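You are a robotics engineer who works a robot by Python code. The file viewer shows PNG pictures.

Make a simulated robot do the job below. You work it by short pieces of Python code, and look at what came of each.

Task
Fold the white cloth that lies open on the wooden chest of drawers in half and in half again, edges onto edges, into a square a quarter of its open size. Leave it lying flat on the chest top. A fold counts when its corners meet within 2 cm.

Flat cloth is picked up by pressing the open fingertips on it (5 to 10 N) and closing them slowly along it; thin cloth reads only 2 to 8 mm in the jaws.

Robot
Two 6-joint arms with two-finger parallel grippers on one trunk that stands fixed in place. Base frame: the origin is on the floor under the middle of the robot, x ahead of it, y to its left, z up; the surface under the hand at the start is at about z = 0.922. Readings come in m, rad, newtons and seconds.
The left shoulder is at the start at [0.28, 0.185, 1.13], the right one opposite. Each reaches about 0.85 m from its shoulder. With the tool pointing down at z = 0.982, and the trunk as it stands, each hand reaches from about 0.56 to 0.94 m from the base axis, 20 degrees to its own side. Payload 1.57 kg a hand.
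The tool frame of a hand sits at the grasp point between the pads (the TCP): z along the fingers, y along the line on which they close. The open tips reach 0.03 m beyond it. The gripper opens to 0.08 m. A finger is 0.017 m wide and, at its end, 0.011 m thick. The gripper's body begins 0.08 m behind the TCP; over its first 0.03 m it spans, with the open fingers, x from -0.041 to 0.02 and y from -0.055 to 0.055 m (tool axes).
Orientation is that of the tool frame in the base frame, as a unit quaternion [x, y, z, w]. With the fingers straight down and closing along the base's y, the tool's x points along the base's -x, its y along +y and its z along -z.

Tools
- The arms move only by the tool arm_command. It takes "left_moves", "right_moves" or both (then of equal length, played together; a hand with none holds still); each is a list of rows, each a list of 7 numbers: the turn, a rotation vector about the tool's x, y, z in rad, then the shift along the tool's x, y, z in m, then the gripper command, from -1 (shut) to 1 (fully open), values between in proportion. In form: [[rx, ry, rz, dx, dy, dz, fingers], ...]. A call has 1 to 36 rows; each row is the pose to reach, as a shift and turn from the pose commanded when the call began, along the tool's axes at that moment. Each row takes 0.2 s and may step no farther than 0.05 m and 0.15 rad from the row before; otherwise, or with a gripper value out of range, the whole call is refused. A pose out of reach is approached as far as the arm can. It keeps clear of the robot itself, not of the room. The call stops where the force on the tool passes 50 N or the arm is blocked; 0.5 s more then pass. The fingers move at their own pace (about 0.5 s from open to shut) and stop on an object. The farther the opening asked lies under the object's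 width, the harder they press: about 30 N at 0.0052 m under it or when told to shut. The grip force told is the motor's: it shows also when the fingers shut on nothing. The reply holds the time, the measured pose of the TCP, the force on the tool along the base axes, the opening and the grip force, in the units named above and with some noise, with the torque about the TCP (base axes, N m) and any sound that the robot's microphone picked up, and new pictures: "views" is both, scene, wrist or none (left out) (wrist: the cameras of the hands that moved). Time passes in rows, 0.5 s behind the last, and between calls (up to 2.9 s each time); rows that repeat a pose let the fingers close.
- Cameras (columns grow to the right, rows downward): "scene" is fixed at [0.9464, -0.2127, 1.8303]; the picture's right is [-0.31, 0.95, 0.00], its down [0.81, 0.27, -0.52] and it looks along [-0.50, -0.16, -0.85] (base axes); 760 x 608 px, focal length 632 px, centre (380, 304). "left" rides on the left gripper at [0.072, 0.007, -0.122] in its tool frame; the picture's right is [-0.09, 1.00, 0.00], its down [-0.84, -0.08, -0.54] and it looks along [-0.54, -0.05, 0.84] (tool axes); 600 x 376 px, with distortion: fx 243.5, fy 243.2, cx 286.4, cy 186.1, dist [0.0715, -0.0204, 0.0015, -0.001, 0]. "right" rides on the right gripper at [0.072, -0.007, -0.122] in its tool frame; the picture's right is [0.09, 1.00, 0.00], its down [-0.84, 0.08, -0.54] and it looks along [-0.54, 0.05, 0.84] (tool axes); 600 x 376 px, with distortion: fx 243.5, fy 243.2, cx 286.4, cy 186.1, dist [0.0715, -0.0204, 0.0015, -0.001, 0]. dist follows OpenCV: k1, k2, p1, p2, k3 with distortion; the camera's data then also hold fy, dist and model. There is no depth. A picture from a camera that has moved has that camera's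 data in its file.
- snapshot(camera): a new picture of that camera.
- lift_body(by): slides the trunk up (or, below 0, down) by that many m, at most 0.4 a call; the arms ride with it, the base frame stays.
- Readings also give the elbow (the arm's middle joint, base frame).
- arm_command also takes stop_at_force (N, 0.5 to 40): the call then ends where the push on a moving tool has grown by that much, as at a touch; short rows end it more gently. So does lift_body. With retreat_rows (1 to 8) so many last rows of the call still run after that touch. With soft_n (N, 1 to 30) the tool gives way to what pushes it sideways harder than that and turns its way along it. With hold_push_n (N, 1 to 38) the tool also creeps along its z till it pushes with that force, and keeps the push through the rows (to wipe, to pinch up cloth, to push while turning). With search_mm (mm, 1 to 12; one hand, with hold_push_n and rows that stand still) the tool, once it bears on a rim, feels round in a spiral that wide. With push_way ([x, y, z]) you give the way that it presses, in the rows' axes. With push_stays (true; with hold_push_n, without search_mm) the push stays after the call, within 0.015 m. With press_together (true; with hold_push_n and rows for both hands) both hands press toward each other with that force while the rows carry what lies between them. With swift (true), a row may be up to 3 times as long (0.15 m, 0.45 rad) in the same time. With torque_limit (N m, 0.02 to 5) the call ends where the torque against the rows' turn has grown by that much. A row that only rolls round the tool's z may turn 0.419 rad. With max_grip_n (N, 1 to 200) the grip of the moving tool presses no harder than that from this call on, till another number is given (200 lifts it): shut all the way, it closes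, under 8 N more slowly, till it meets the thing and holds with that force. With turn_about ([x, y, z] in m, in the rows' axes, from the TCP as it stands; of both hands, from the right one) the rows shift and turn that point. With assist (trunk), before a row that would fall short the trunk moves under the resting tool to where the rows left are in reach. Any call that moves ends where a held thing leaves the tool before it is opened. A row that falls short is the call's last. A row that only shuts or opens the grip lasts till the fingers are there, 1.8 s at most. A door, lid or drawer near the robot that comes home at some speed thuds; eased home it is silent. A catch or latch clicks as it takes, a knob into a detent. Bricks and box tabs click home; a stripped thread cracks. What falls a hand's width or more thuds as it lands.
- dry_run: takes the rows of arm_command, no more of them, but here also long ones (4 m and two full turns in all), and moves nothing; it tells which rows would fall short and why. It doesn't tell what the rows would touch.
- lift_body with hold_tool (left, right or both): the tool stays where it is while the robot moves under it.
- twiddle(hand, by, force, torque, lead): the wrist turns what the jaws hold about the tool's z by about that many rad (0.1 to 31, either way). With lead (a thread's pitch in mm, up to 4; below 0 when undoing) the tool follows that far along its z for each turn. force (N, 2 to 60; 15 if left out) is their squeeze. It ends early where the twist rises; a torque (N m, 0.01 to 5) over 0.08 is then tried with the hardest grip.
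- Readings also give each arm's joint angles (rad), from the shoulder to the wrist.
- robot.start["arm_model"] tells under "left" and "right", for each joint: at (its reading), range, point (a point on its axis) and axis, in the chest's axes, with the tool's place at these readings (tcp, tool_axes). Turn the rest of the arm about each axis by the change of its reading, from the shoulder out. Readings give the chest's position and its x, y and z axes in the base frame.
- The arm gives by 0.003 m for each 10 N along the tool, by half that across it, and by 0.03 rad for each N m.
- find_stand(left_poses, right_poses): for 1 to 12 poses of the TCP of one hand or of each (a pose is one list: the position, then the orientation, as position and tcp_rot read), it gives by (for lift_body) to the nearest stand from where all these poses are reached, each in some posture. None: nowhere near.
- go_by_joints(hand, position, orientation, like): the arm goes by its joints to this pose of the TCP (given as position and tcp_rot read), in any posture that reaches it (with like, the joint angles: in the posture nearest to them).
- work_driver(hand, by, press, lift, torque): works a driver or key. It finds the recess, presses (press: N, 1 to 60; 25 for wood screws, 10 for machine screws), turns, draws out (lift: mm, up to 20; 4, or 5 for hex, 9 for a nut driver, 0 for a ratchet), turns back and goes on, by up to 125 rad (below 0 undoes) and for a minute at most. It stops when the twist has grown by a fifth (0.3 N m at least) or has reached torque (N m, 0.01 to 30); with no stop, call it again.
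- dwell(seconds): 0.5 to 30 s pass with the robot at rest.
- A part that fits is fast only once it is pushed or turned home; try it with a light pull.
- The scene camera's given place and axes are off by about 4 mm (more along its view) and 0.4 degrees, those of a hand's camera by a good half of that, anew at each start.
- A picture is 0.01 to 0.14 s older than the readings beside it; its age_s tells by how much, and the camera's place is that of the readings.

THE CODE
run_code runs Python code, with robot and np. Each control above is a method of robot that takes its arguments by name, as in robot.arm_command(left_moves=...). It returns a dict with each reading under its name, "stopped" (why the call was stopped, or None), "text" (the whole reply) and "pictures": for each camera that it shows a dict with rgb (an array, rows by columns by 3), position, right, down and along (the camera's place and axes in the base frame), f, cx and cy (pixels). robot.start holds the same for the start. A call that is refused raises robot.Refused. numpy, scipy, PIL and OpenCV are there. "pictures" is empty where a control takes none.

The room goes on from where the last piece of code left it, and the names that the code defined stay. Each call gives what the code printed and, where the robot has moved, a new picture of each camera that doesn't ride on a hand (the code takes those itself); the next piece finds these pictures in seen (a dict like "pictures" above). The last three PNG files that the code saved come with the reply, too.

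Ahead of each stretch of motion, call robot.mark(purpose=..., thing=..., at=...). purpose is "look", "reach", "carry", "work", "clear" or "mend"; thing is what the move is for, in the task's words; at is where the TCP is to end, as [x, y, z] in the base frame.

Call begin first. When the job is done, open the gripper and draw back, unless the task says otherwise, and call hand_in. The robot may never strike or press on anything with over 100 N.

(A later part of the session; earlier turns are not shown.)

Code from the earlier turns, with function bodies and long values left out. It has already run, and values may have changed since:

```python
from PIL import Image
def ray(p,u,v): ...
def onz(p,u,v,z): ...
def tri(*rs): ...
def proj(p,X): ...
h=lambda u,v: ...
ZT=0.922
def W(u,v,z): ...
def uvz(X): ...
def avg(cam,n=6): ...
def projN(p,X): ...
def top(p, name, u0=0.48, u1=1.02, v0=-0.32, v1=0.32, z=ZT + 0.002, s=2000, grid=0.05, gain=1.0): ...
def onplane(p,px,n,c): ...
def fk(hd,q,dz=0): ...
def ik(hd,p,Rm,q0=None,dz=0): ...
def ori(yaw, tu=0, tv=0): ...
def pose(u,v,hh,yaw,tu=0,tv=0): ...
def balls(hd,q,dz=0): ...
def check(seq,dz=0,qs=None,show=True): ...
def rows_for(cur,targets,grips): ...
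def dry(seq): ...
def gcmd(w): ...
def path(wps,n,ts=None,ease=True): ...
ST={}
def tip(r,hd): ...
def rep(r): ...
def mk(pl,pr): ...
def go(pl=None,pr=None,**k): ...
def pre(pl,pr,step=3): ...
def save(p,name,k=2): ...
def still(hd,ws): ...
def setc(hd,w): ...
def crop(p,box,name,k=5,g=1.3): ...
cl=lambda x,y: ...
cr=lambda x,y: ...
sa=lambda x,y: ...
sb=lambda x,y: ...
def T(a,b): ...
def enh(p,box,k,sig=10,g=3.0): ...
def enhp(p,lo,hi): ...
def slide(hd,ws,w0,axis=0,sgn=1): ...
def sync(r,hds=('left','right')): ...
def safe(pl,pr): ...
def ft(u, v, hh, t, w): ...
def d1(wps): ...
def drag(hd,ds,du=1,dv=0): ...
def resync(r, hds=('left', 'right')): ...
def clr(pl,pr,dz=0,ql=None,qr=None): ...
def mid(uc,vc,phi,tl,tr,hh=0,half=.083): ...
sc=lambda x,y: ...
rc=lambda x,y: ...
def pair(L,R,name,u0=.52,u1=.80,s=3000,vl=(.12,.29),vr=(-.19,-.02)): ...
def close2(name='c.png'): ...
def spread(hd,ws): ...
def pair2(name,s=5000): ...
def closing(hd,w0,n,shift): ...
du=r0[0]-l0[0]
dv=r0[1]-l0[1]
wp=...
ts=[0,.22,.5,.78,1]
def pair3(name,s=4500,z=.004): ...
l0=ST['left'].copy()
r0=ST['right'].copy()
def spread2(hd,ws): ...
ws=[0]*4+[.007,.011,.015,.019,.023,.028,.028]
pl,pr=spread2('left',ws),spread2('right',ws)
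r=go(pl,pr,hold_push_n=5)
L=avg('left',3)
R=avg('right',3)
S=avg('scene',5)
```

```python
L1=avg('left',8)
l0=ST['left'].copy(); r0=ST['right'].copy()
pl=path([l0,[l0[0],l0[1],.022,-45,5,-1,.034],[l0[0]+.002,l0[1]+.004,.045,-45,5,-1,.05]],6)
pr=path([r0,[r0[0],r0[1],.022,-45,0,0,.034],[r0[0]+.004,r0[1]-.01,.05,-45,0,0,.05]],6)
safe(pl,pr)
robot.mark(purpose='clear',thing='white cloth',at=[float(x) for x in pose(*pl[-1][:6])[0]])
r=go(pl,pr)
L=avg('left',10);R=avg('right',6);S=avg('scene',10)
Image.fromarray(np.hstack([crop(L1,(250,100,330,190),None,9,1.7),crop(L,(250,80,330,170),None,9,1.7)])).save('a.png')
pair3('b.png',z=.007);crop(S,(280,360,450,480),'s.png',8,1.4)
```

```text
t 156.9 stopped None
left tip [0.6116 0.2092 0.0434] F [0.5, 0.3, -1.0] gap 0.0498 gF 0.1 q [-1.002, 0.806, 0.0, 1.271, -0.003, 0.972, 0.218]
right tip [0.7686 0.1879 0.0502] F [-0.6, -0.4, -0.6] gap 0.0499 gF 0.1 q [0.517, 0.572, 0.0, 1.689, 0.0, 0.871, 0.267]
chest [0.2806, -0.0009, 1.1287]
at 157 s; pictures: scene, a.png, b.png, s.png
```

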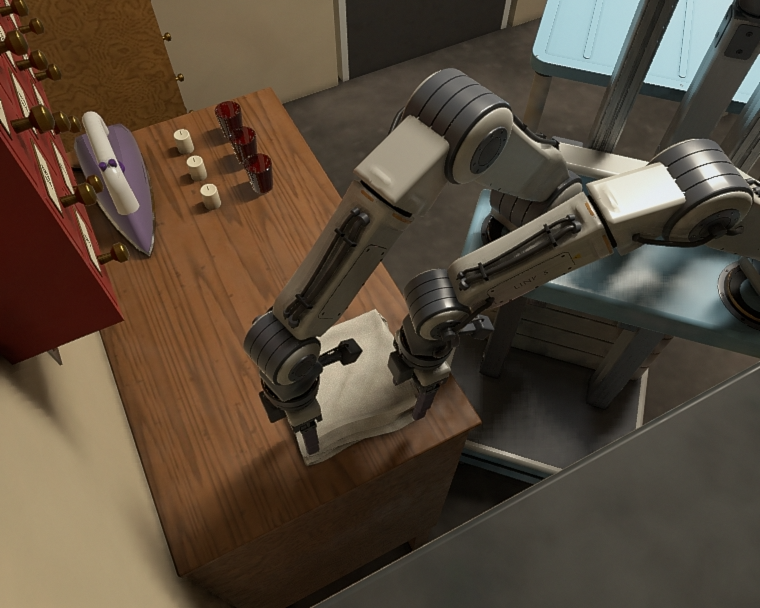

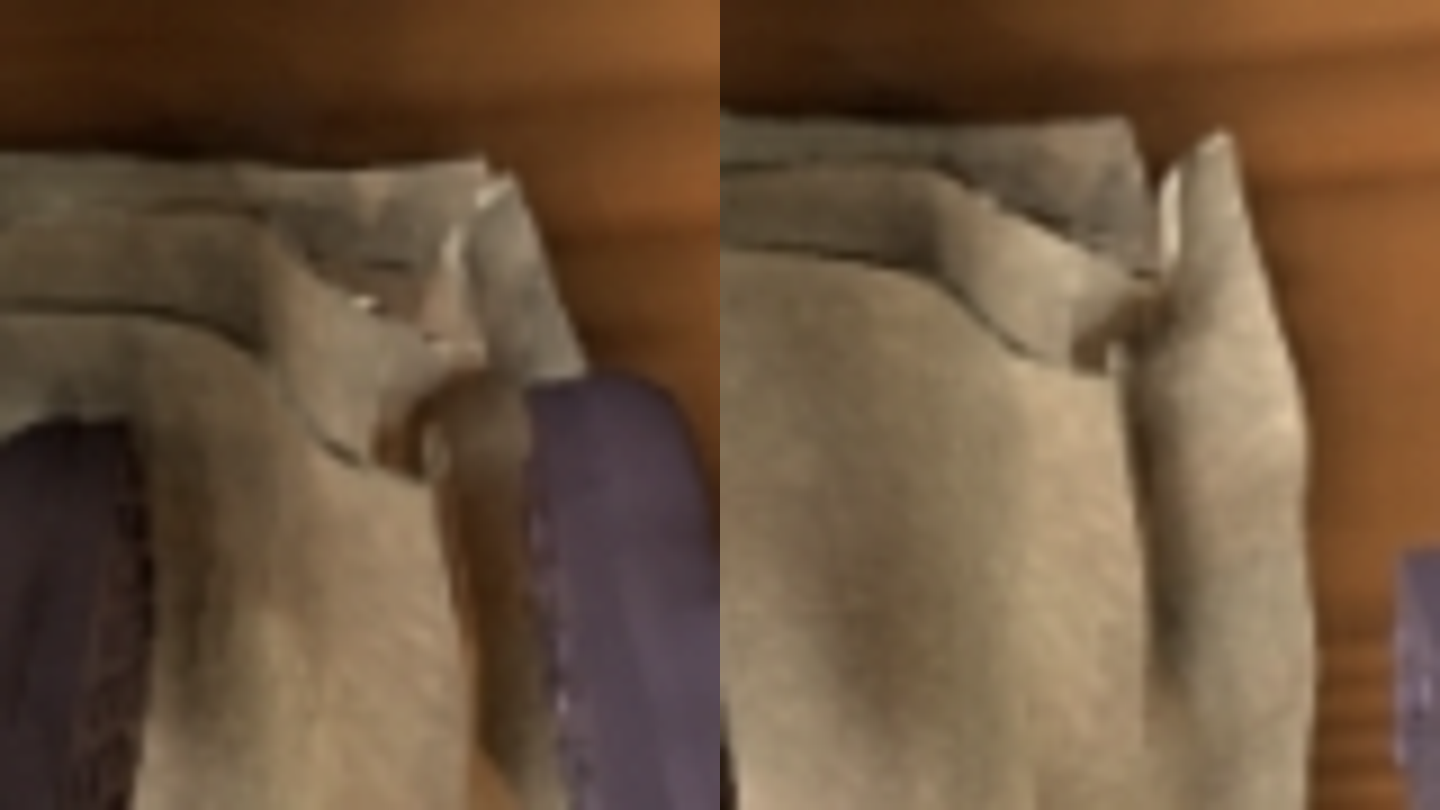

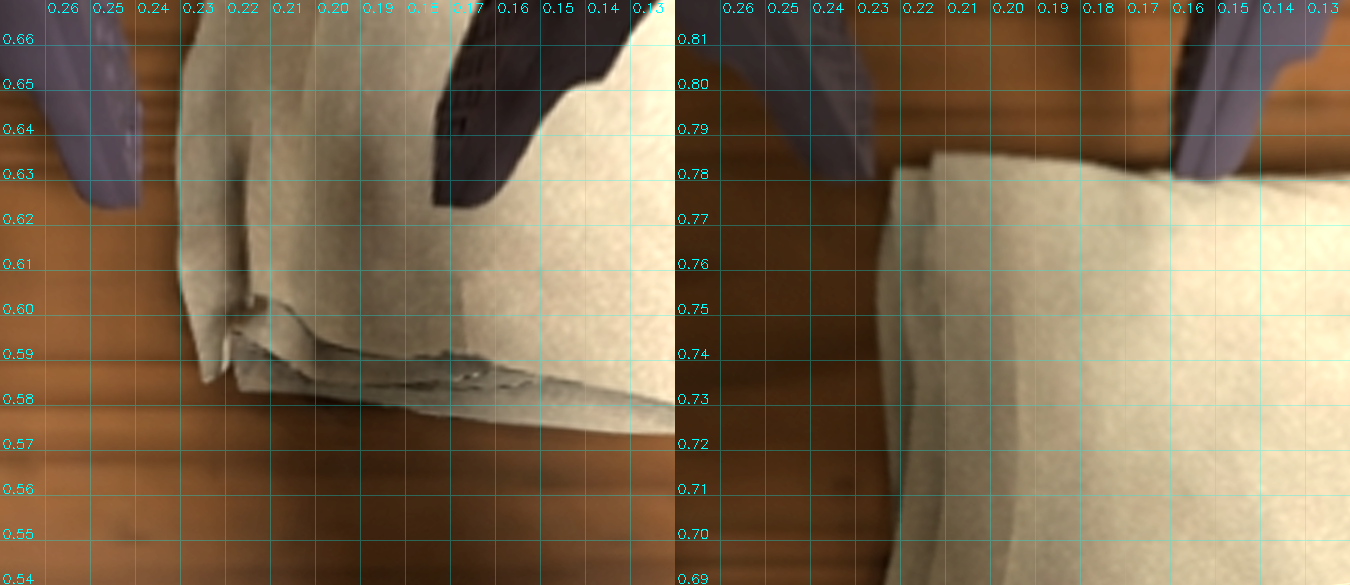

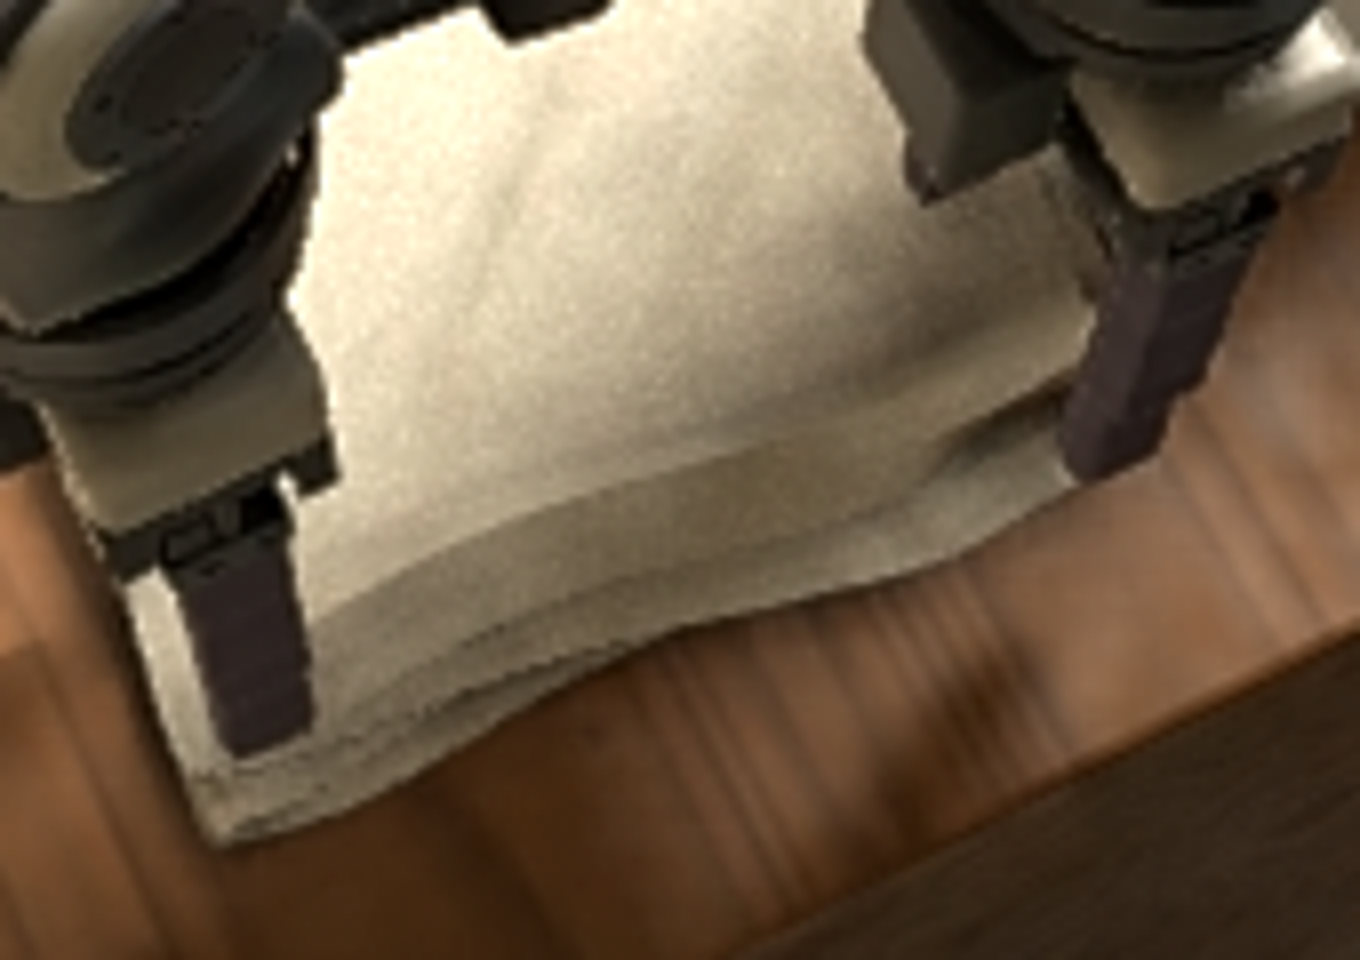

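```python
L2=L
l0=ST['left'].copy(); r0=ST['right'].copy()
pl=path([l0,[.59,.213,.075,-45,7,-1,.065],[.55,.215,.10,-45,10,0,.08]],12)
pr=path([r0,[.75,.10,.12,-45,0,0,.065],[.66,-.12,.17,-45,0,0,.08]],12,[0,.35,1])
pre(pl,pr,3);safe(pl,pr)
robot.mark(purpose='clear',thing='white cloth',at=[float(x) for x in pose(*pr[-1][:6])[0]])
r=go(pl,pr)
L=avg('left',10);R=avg('right',6);S=avg('scene',16)
crop(S,(260,295,450,480),'s.png',7,1.25);save(L,'l.png')
top(S,'t.png',.54,.82,-.02,.26,s=4000,grid=.02,z=ZT+.006,gain=1.1)
```

```text
0        err 0.000 0.000 arms 0.026 22 18 cab 0.080 shelf 0.067 [-1.    0.8   1.27 -0.    0.98  0.22] [0.54 0.56 1.68 0.   0.9  0.25]
3        err 0.000 0.000 arms 0.062 18  9 cab 0.065 shelf 0.067 [-1.    0.74  1.34 -0.01  0.96  0.22] [0.66 0.42 1.73 0.   1.   0.12]
6        err 0.000 0.000 arms 0.085 18  8 cab 0.092 shelf 0.067 [-1.01  0.64  1.46 -0.02  0.91  0.23] [ 0.9   0.28  1.8   0.    1.06 -0.12]
9        err 0.000 0.000 arms 0.095 19  8 cab 0.136 shelf 0.067 [-1.03  0.54  1.59 -0.04  0.85  0.27] [ 1.18  0.21  1.83 -0.    1.11 -0.39]
11       err 0.000 0.000 arms 0.098 19  8 cab 0.155 shelf 0.067 [-1.04  0.5   1.64 -0.06  0.83  0.29] [ 1.3   0.21  1.82 -0.    1.11 -0.51]
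every row is in reach
t 159.7 stopped None
left tip [0.5489 0.2165 0.0999] F [0.1, 0.0, -0.3] gap 0.0798 gF 0.0 q [-1.037, 0.497, 0.0, 1.642, -0.058, 0.836, 0.284]
right tip [ 0.6564 -0.1188  0.1705] F [0.7, 0.7, -0.4] gap 0.0799 gF 0.1 q [1.306, 0.195, 0.0, 1.836, 0.009, 1.105, -0.525]
chest [0.2806, -0.0009, 1.1287]
at 160 s; pictures: scene, s.png, l.png, t.png
```

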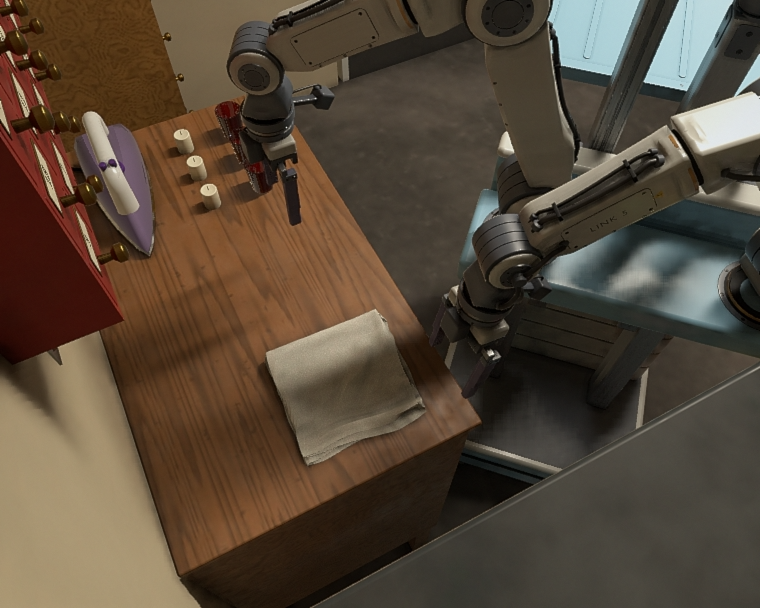

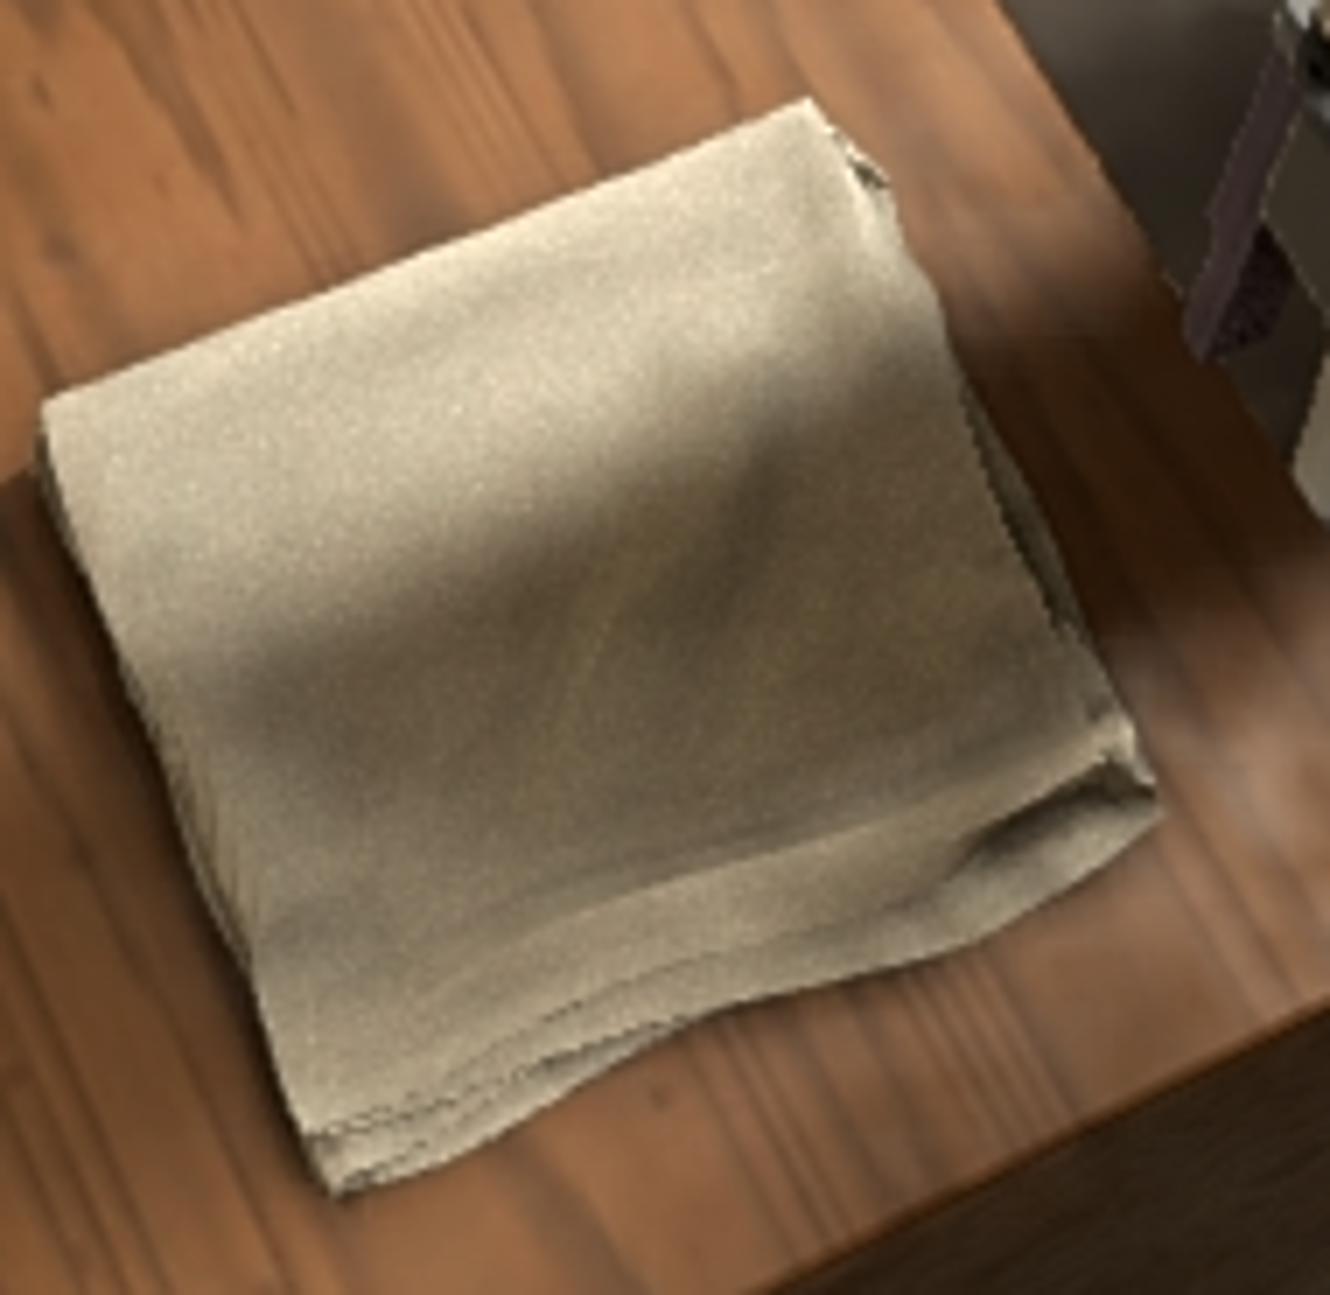

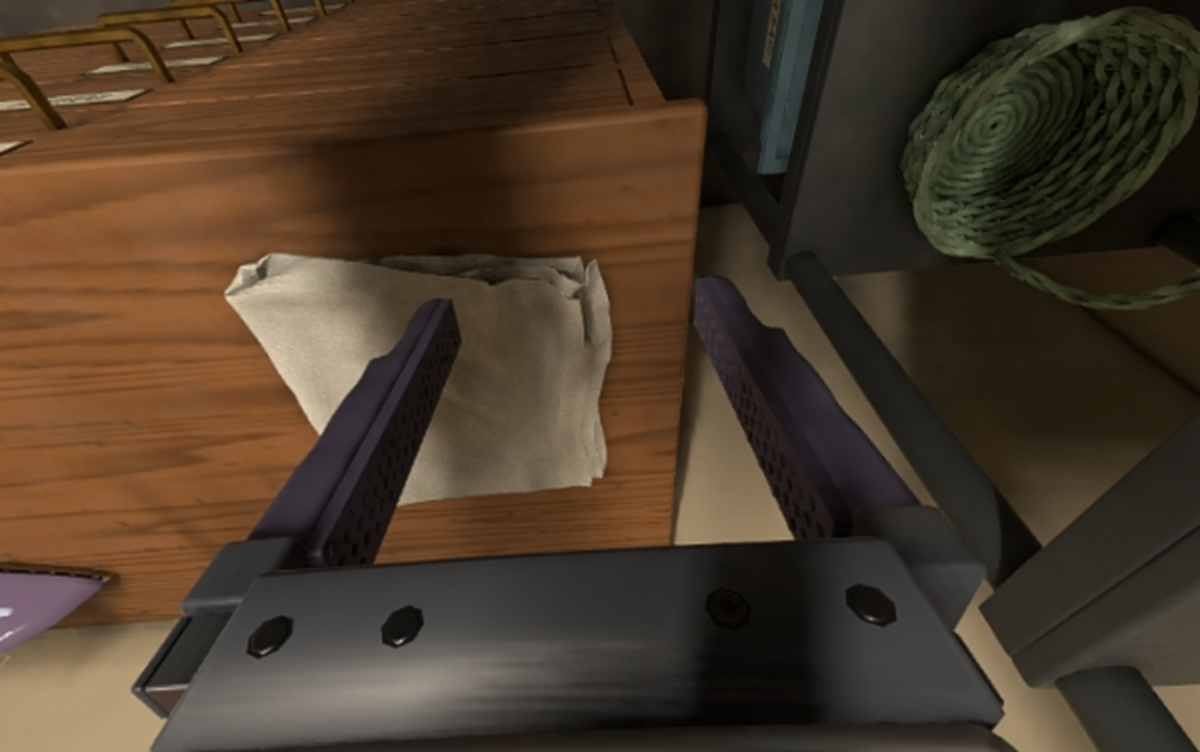

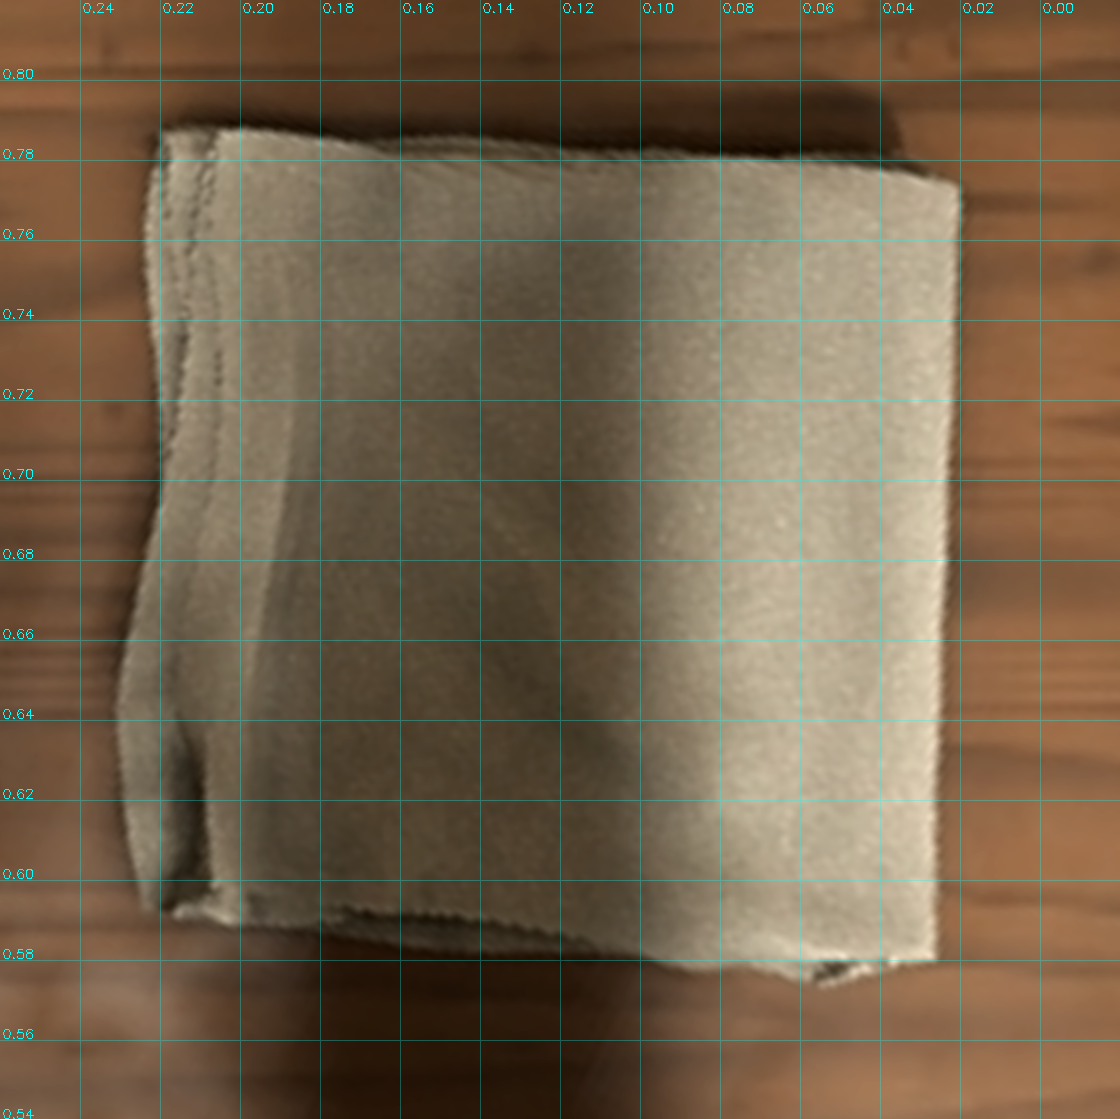

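```python
L=avg('left',16)
Image.fromarray(np.hstack([crop(L2,(280,85,330,135),None,14,1.7),crop(L,(265,115,315,165),None,14,1.7)])).save('a.png')
crop(S,(395,380,435,425),'s.png',24,1.5)
crop(L,(105,115,185,165),'l.png',14,1.3)
```

```text
at 160 s; pictures: a.png, s.png, l.png
```

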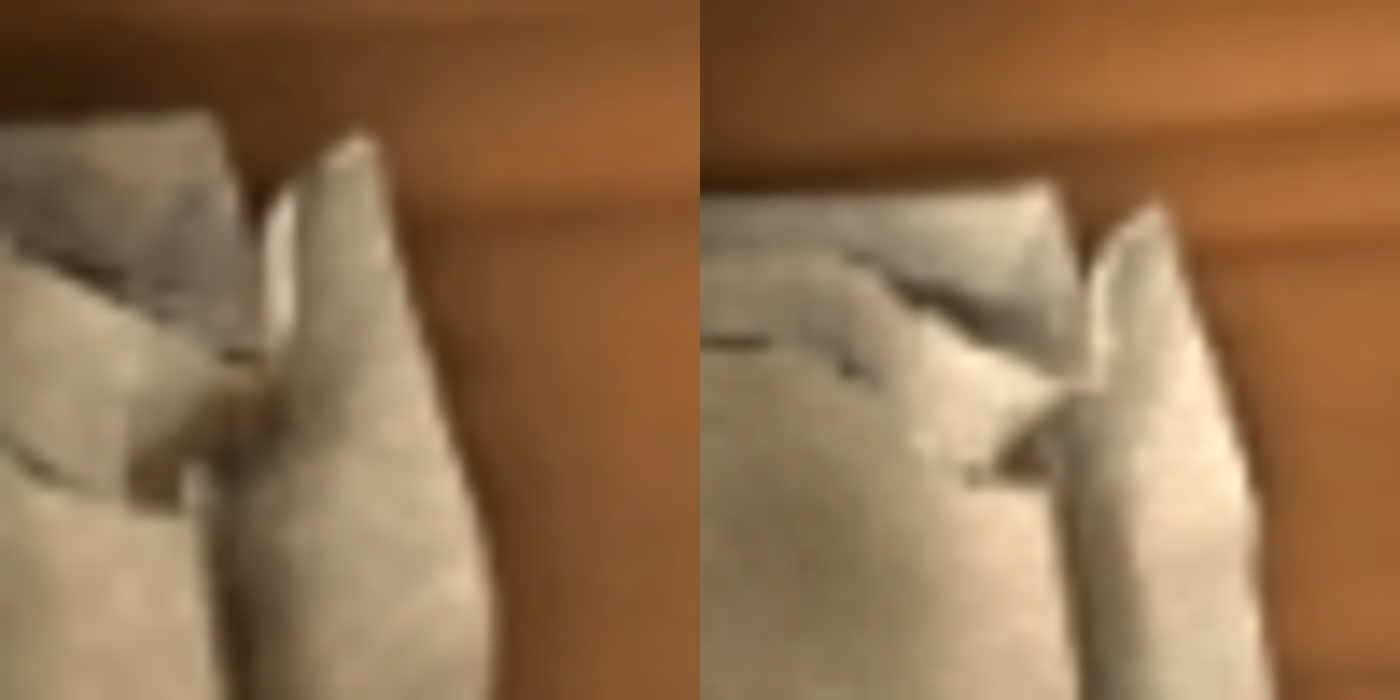

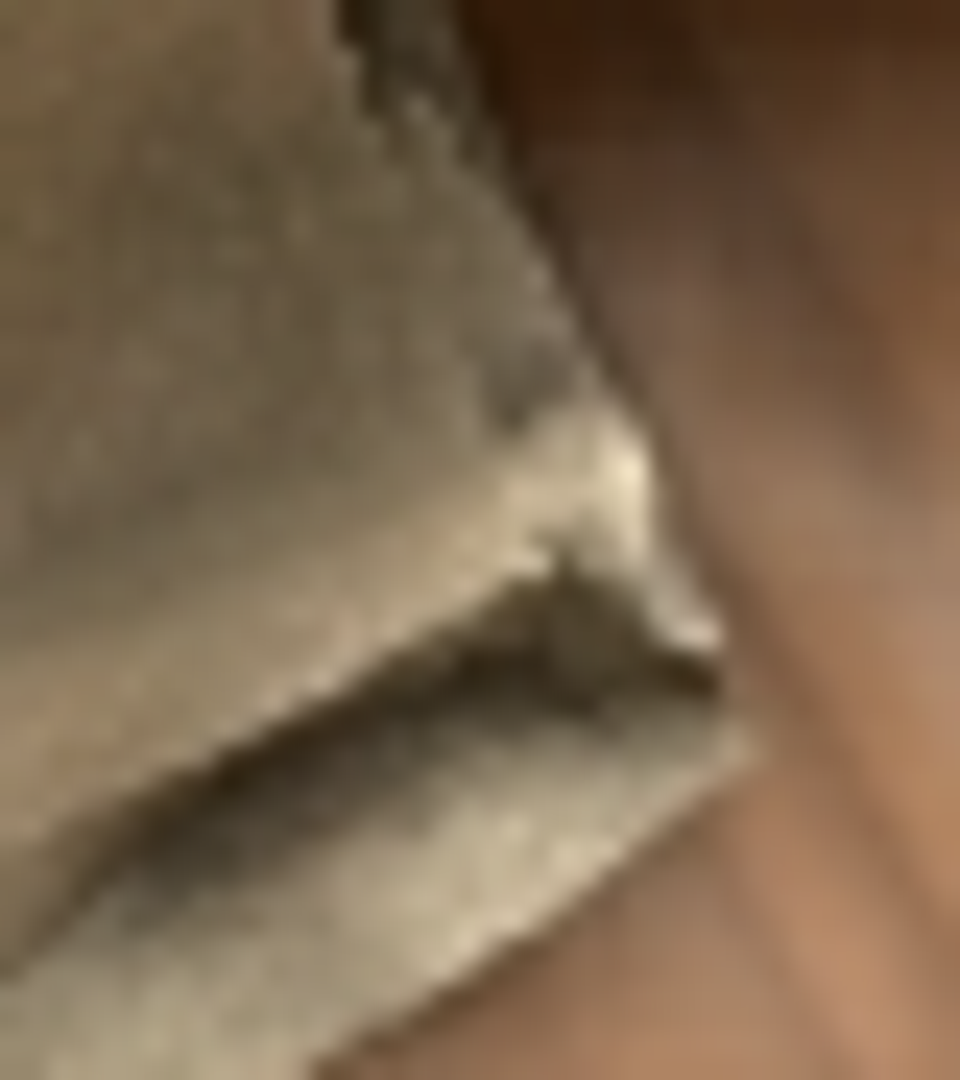

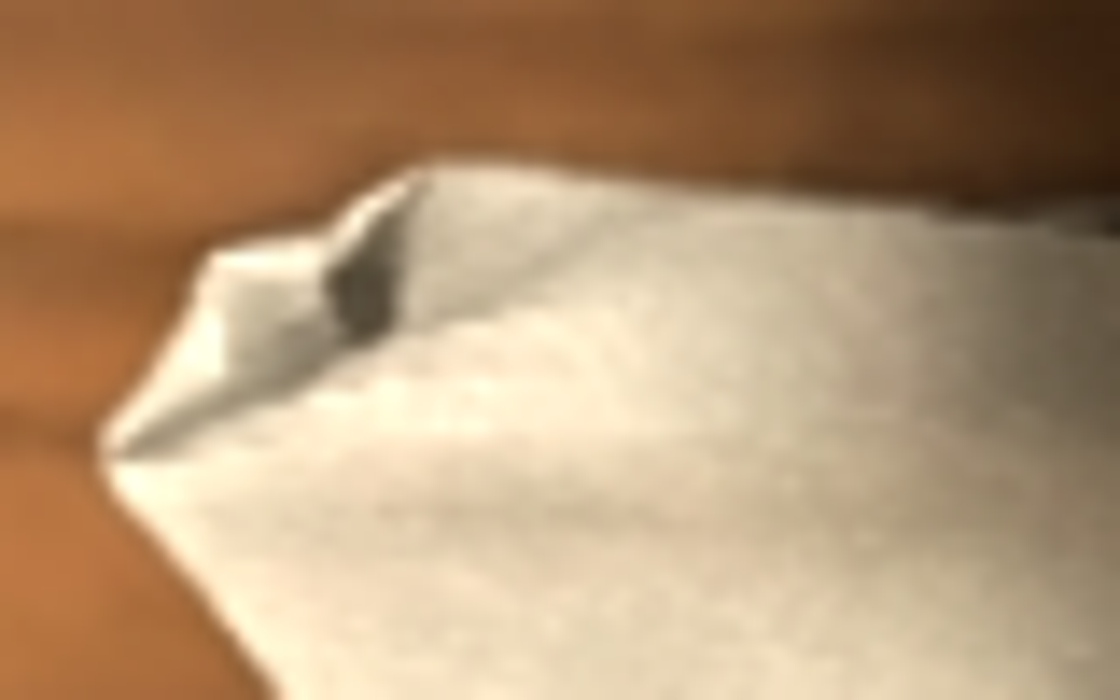

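```python
a2=lambda x,y:(280+x/14-.5,85+y/14-.5); a3=lambda x,y:(265+(x-700)/14-.5,115+y/14-.5); s4=lambda x,y:(395+x/24-.5,380+y/24-.5)
# take out the scene camera's offset with the chest's corner and the lowest cloth corner
c1=onz(L2,*a2(212,113),ZT+.002); print('c1',uvz(c1)-[0,0,ZT],uvz(onz(L,*a3(1052,183),ZT+.002))-[0,0,ZT])
off=c1-onz(S,*s4(728,640),ZT+.002); print('off',uvz(off),uvz(onz(L,352.5,49.5,ZT)-onz(S,*h(962,846),ZT)))
S2=dict(S); S2['position']=S['position']+off
for n,p2,p3,ps in [('c3',(368,130),(1160,203),(760,748)),('c4 top',(197,515),(1052,490),(555,560)),('c4 tip',(192,462),(1052,455),(560,580))]:
    x,e=tri(ray(L2,*a2(*p2)),ray(L,*a3(*p3)),ray(S2,*s4(*ps))); print(n,uvz(x)-[0,0,ZT],np.round(e,4),'to c1',np.linalg.norm(x-c1),np.linalg.norm((x-c1)[:2]))
    print('   L only',T(ray(L2,*a2(*p2)),ray(L,*a3(*p3))))
s7=lambda x,y:(260+x/7-.5,295+y/7-.5)
print('fold near top',T(ray(L,105+105/14-.5,115+455/14-.5),ray(S2,*s7(808,97))))
print('far top corner',T(ray(L,*h(591,486)),ray(S2,*s7(302,1135))),'far low corner',T(ray(L,*h(602,477)),ray(S2,*s7(335,1195))))
top(R,'r.png',.54,.82,-.02,.26,s=3000,grid=.02,z=ZT+.006);save(R,'r2.png')
```

```text
c1 [0.5847 0.2168 0.002 ] [0.583  0.2176 0.002 ]
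off [-0.0047  0.0015  0.    ] [-0.0106  0.0015  0.    ]
c3 [0.5862 0.225  0.0019] [0.0002 0.0009 0.0009] to c1 0.008299069385995485 0.008298535251864036
   L only (array([ 0.5876,  0.2254, -0.0016]), np.float64(0.0003))
c4 top [0.5972 0.215  0.0234] [0.0006 0.0011 0.0006] to c1 0.02482440062592842 0.012605907139950533
   L only (array([0.6001, 0.2151, 0.018 ]), np.float64(0.0006))
c4 tip [0.5965 0.215  0.0193] [0.0004 0.0011 0.0007] to c1 0.02102226600496325 0.011873585126961588
   L only (array([0.5976, 0.2152, 0.0169]), np.float64(0.0007))
fold near top (array([0.5791, 0.0349, 0.0183]), np.float64(0.0004))
far top corner (array([0.7832, 0.209 , 0.0112]), np.float64(0.0005)) far low corner (array([0.7821, 0.2196, 0.0035]), np.float64(0.001))
at 160 s; pictures: r.png, r2.png
```

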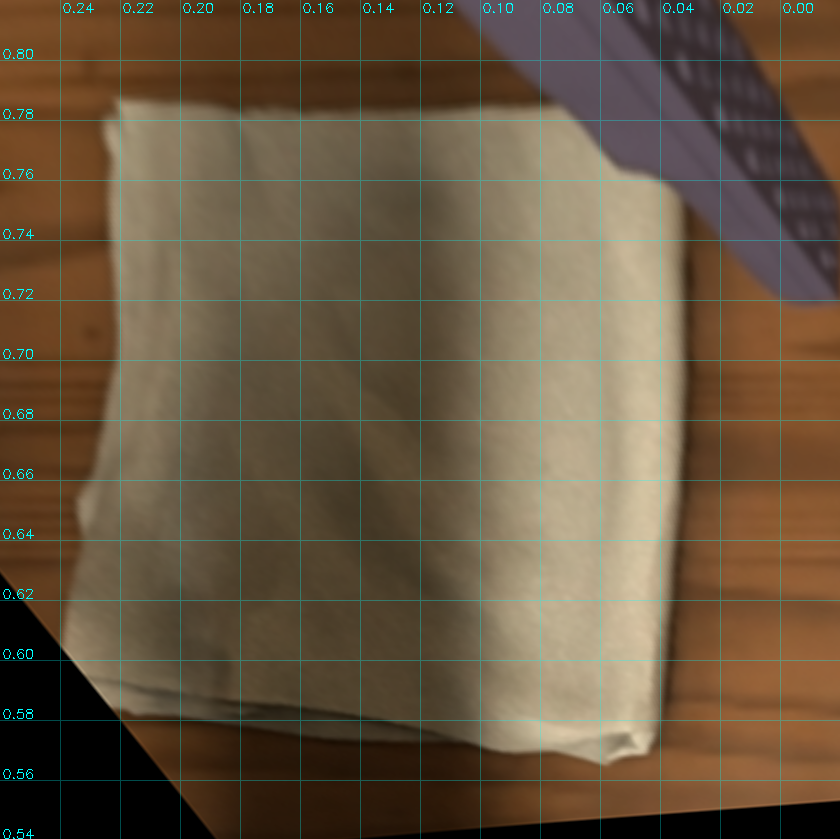

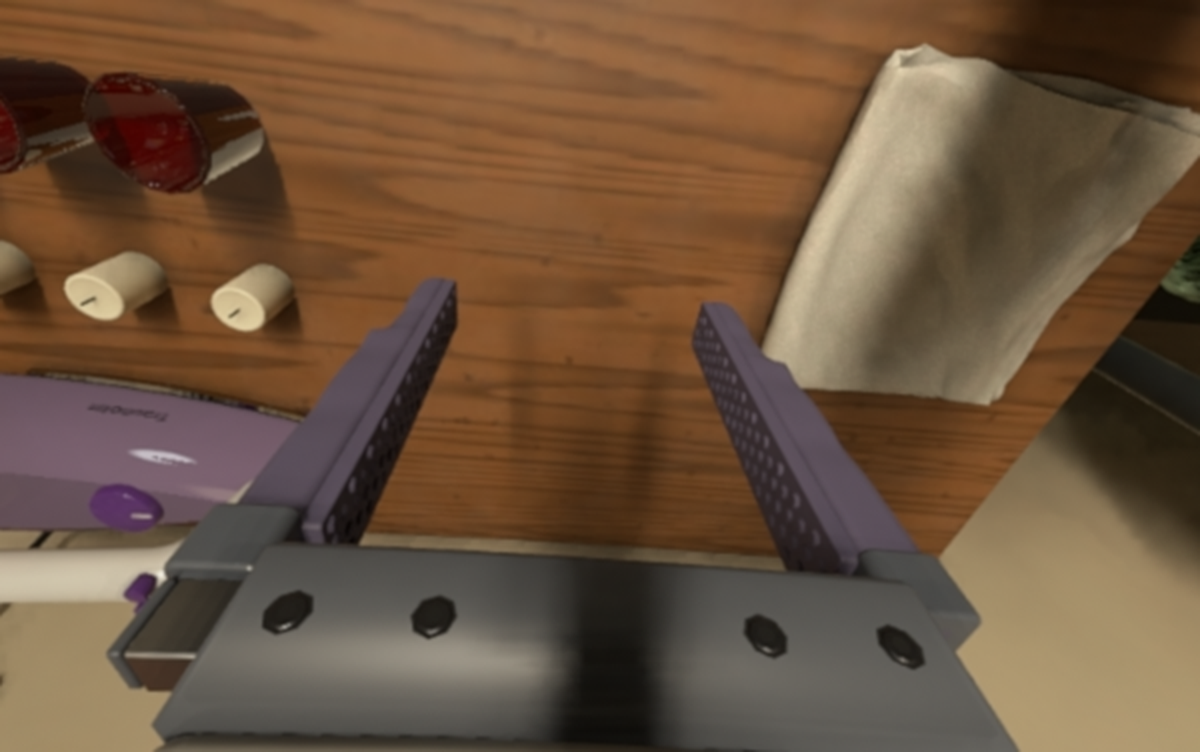

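```python
l0=ST['left'].copy()
pl=path([l0,[.588,.203,.06,-45,3,0,.02],[.603,.201,.028,-45,0,0,0],[.602,.207,.009,-45,0,0,0]],11,[0,.4,.72,1])
safe(pl,None)
robot.mark(purpose='work',thing='white cloth, pat the top corner flat',at=[float(x) for x in pose(*pl[-1][:6])[0]])
r=go(pl,None)
pl=np.array([ST['left']+[-.001*s,.002*s,0,0,0,0,0] for s in [0,0,0,.3,.6,1,1,1,1,1]])
r=go(pl,None,hold_push_n=9);resync(r,['left']);ST['left'][6]=0
l0=ST['left'].copy()
pl=path([l0,[l0[0],l0[1],.025,-45,0,0,0],[.592,.210,.05,-45,3,0,.04]],6)
robot.mark(purpose='clear',thing='white cloth',at=[float(x) for x in pose(*pl[-1][:6])[0]])
r=go(pl,None)
L4=avg('left',12);S=avg('scene',16)
crop(L4,(250,90,330,170),'a.png',12,1.6);crop(S,(395,380,435,425),'s.png',24,1.5)
top(L4,'b.png',.56,.66,.15,.26,s=8000,grid=.01,z=ZT+.003,gain=1.5)
```

```text
t 162.2 stopped None
left tip [0.6014 0.2085 0.0086] F [0.6, 0.0, 0.7] gap 0.0002 gF 22.9 q [-1.007, 0.897, 0.0, 1.218, 0.0, 1.025, 0.218]
right tip [ 0.6564 -0.1189  0.1704] F [0.1, -0.1, 0.6] gap 0.0799 gF 0.0 q [1.304, 0.195, 0.0, 1.836, 0.005, 1.105, -0.522]
chest [0.2806, -0.0009, 1.1287]
t 164.3 stopped None
left tip [0.6005 0.2086 0.0052] F [-1.0, -0.6, 10.0] gap 0.0002 gF 23.3 q [-1.007, 0.895, 0.0, 1.232, -0.002, 1.002, 0.218]
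right tip [ 0.6562 -0.1191  0.1706] F [0.5, 0.6, -0.5] gap 0.0799 gF 0.0 q [1.304, 0.195, 0.0, 1.836, 0.005, 1.105, -0.522]
chest [0.2803, -0.0008, 1.1288]
t 166.1 stopped None
left tip [0.5908 0.2101 0.0489] F [-0.4, 0.6, 0.3] gap 0.0403 gF 0.0 q [-1.012, 0.766, 0.0, 1.33, -0.014, 0.991, 0.232]
right tip [ 0.6566 -0.119   0.1705] F [0.7, 0.1, 0.1] gap 0.0799 gF 0.1 q [1.302, 0.195, 0.0, 1.834, 0.005, 1.105, -0.522]
chest [0.2806, -0.0009, 1.1287]
at 166 s; pictures: scene, a.png, s.png, b.png
```

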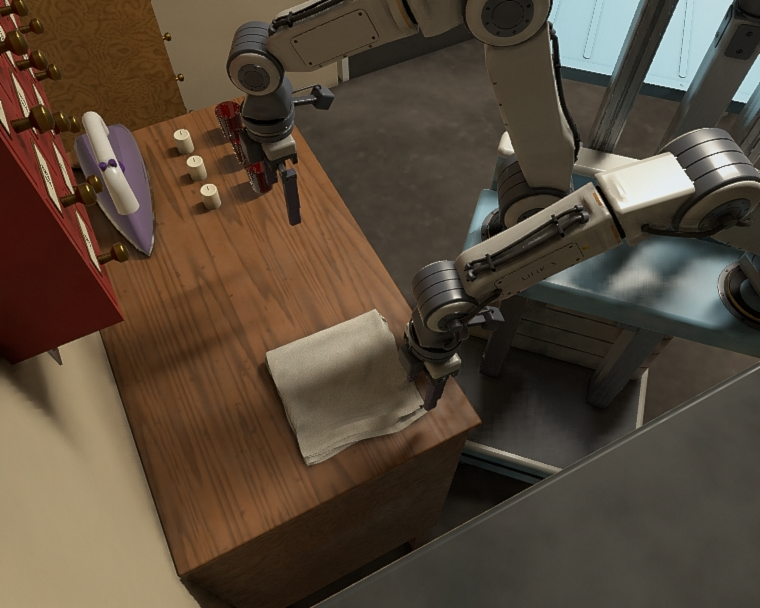

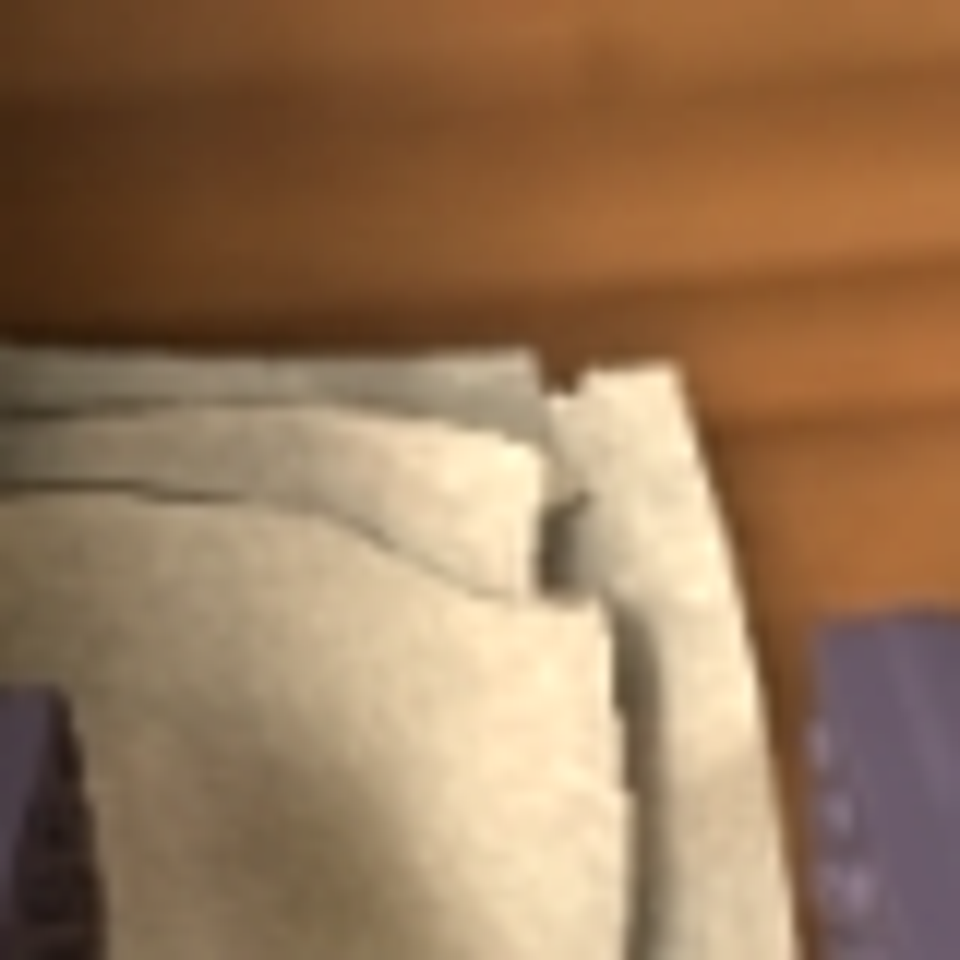

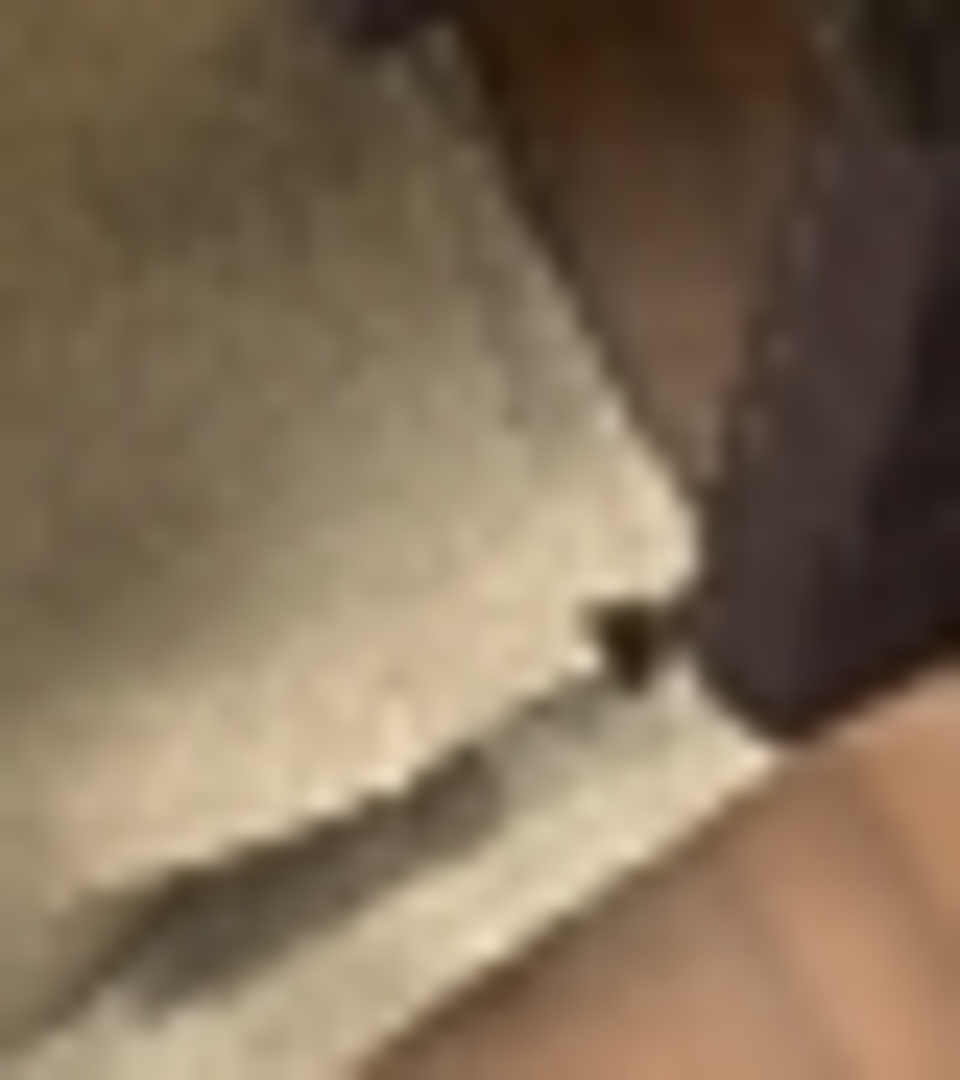

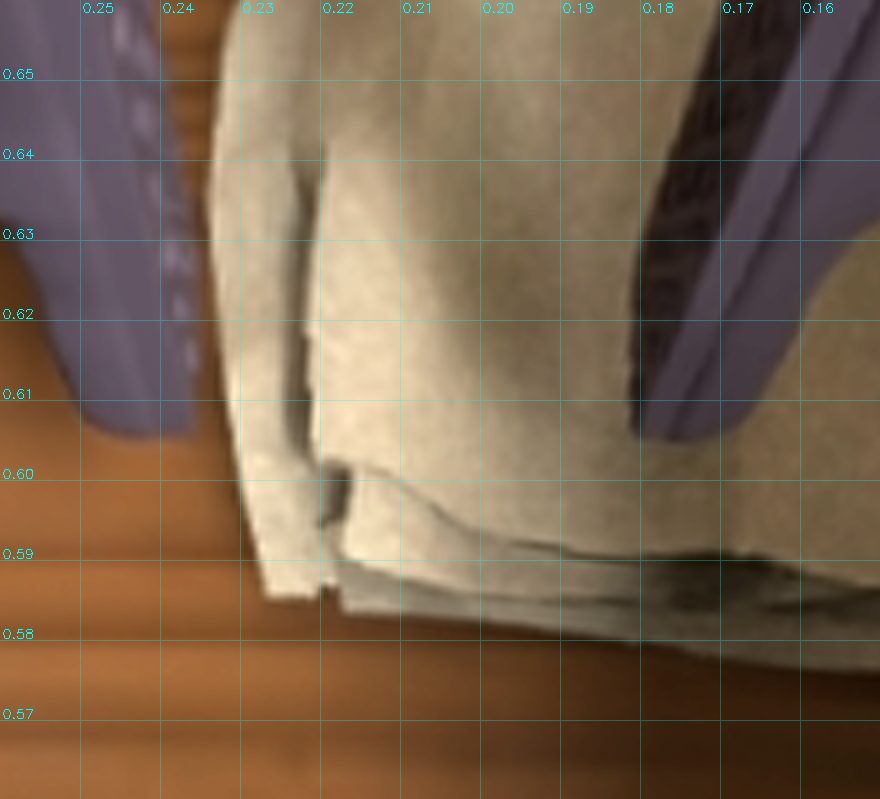

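```python
a4=lambda x,y:(250+x/12-.5,90+y/12-.5)
S2=dict(S); S2['position']=S['position']+off
c1=onz(L4,*a4(532,350),ZT+.002); print('c1',uvz(c1)-[0,0,ZT])
C={}
for n,p,ps in [('c3',(676,366),(775,762)),('c4',(602,603),(600,668))]:
    x,e=tri(ray(L4,*a4(*p)),ray(S2,*s4(*ps))); C[n]=x; print(n,uvz(x)-[0,0,ZT],np.round(e,4),'to c1',np.linalg.norm(x-c1),np.linalg.norm((x-c1)[:2]))
print('c3-c4',np.linalg.norm(C['c3']-C['c4']))
for hh in [.008,.012,.016,.02]:
    x=onz(L4,*a4(602,603),ZT+hh); print(hh,uvz(x),np.linalg.norm(x-c1),(proj(S2,x)-[395,380]+.5)*24)
```

```text
c1 [0.5839 0.2171 0.002 ]
c3 [0.586  0.2263 0.0029] [0.0006 0.0006] to c1 0.009426547595222054 0.009384611925719325
c4 [0.5963 0.2201 0.0166] [0.0004 0.0004] to c1 0.019394765896111922 0.012790952467796214
c3-c4 0.018237970772198988
0.008 [0.6002 0.2206 0.93  ] 0.017693094181519157 [547.9734 757.0266]
0.012 [0.5983 0.2205 0.934 ] 0.017850302934287313 [576.9752 719.1641]
0.016 [0.5964 0.2205 0.938 ] 0.019062191848093248 [606.1553 681.069 ]
0.02 [0.5945 0.2204 0.942 ] 0.021148217687057245 [635.5152 642.739 ]
at 166 s; pictures: none, as the robot has not moved
```

```python
l0=ST['left'].copy()
pl=path([l0,[.602,.212,.028,-45,0,0,0],[.602,.212,.009,-45,0,0,0]],7,[0,.55,1])
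safe(pl,None)
robot.mark(purpose='work',thing='white cloth, press the top corner flat',at=[float(x) for x in pose(.597,.212,.005,-45)[0]])
r=go(pl,None)
pl=np.array([ST['left']+[-.0055*s,0,0,0,0,0,0] for s in [0,0,0,0,.2,.4,.6,.8]+[1]*14])
r=go(pl,None,hold_push_n=12);resync(r,['left']);ST['left'][6]=0
l0=ST['left'].copy()
pl=path([l0,[l0[0],l0[1],.028,-45,0,0,0],[.580,.212,.06,-45,5,0,.07]],7)
robot.mark(purpose='clear',thing='white cloth',at=[float(x) for x in pose(*pl[-1][:6])[0]])
r=go(pl,None)
L5=avg('left',12);S=avg('scene',16)
crop(L5,(250,100,330,180),'a.png',12,1.6);crop(S,(395,380,435,425),'s.png',24,1.5)
top(L5,'b.png',.56,.66,.15,.26,s=8000,grid=.01,z=ZT+.003,gain=1.5)
```

```text
t 167.8 stopped None
left tip [0.6019 0.2133 0.008 ] F [0.7, 0.4, 0.4] gap 0.0001 gF 23.9 q [-0.998, 0.897, 0.0, 1.22, 0.0, 1.023, 0.209]
right tip [ 0.6567 -0.1189  0.1705] F [0.4, 0.7, -0.2] gap 0.0799 gF 0.0 q [1.302, 0.195, 0.0, 1.834, 0.005, 1.105, -0.522]
chest [0.2806, -0.0009, 1.1287]
t 172.3 stopped None
left tip [0.599  0.2133 0.0059] F [3.9, -2.3, 11.5] gap 0.0001 gF 23.4 q [-1.002, 0.883, 0.0, 1.258, -0.002, 0.984, 0.215]
right tip [ 0.6565 -0.119   0.1706] F [-0.3, 0.3, -0.1] gap 0.0799 gF 0.1 q [1.302, 0.195, 0.0, 1.836, 0.005, 1.105, -0.522]
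chest [0.2804, -0.0008, 1.1288]
t 174.2 stopped None
left tip [0.5773 0.2121 0.0553] F [-0.4, -0.4, -0.2] gap 0.07 gF 0.1 q [-1.019, 0.689, 0.0, 1.452, -0.024, 0.913, 0.246]
right tip [ 0.6566 -0.1189  0.1705] F [0.3, 0.3, -0.3] gap 0.0799 gF 0.1 q [1.302, 0.195, 0.0, 1.834, 0.005, 1.105, -0.522]
chest [0.2806, -0.0009, 1.1287]
at 174 s; pictures: scene, a.png, s.png, b.png
```

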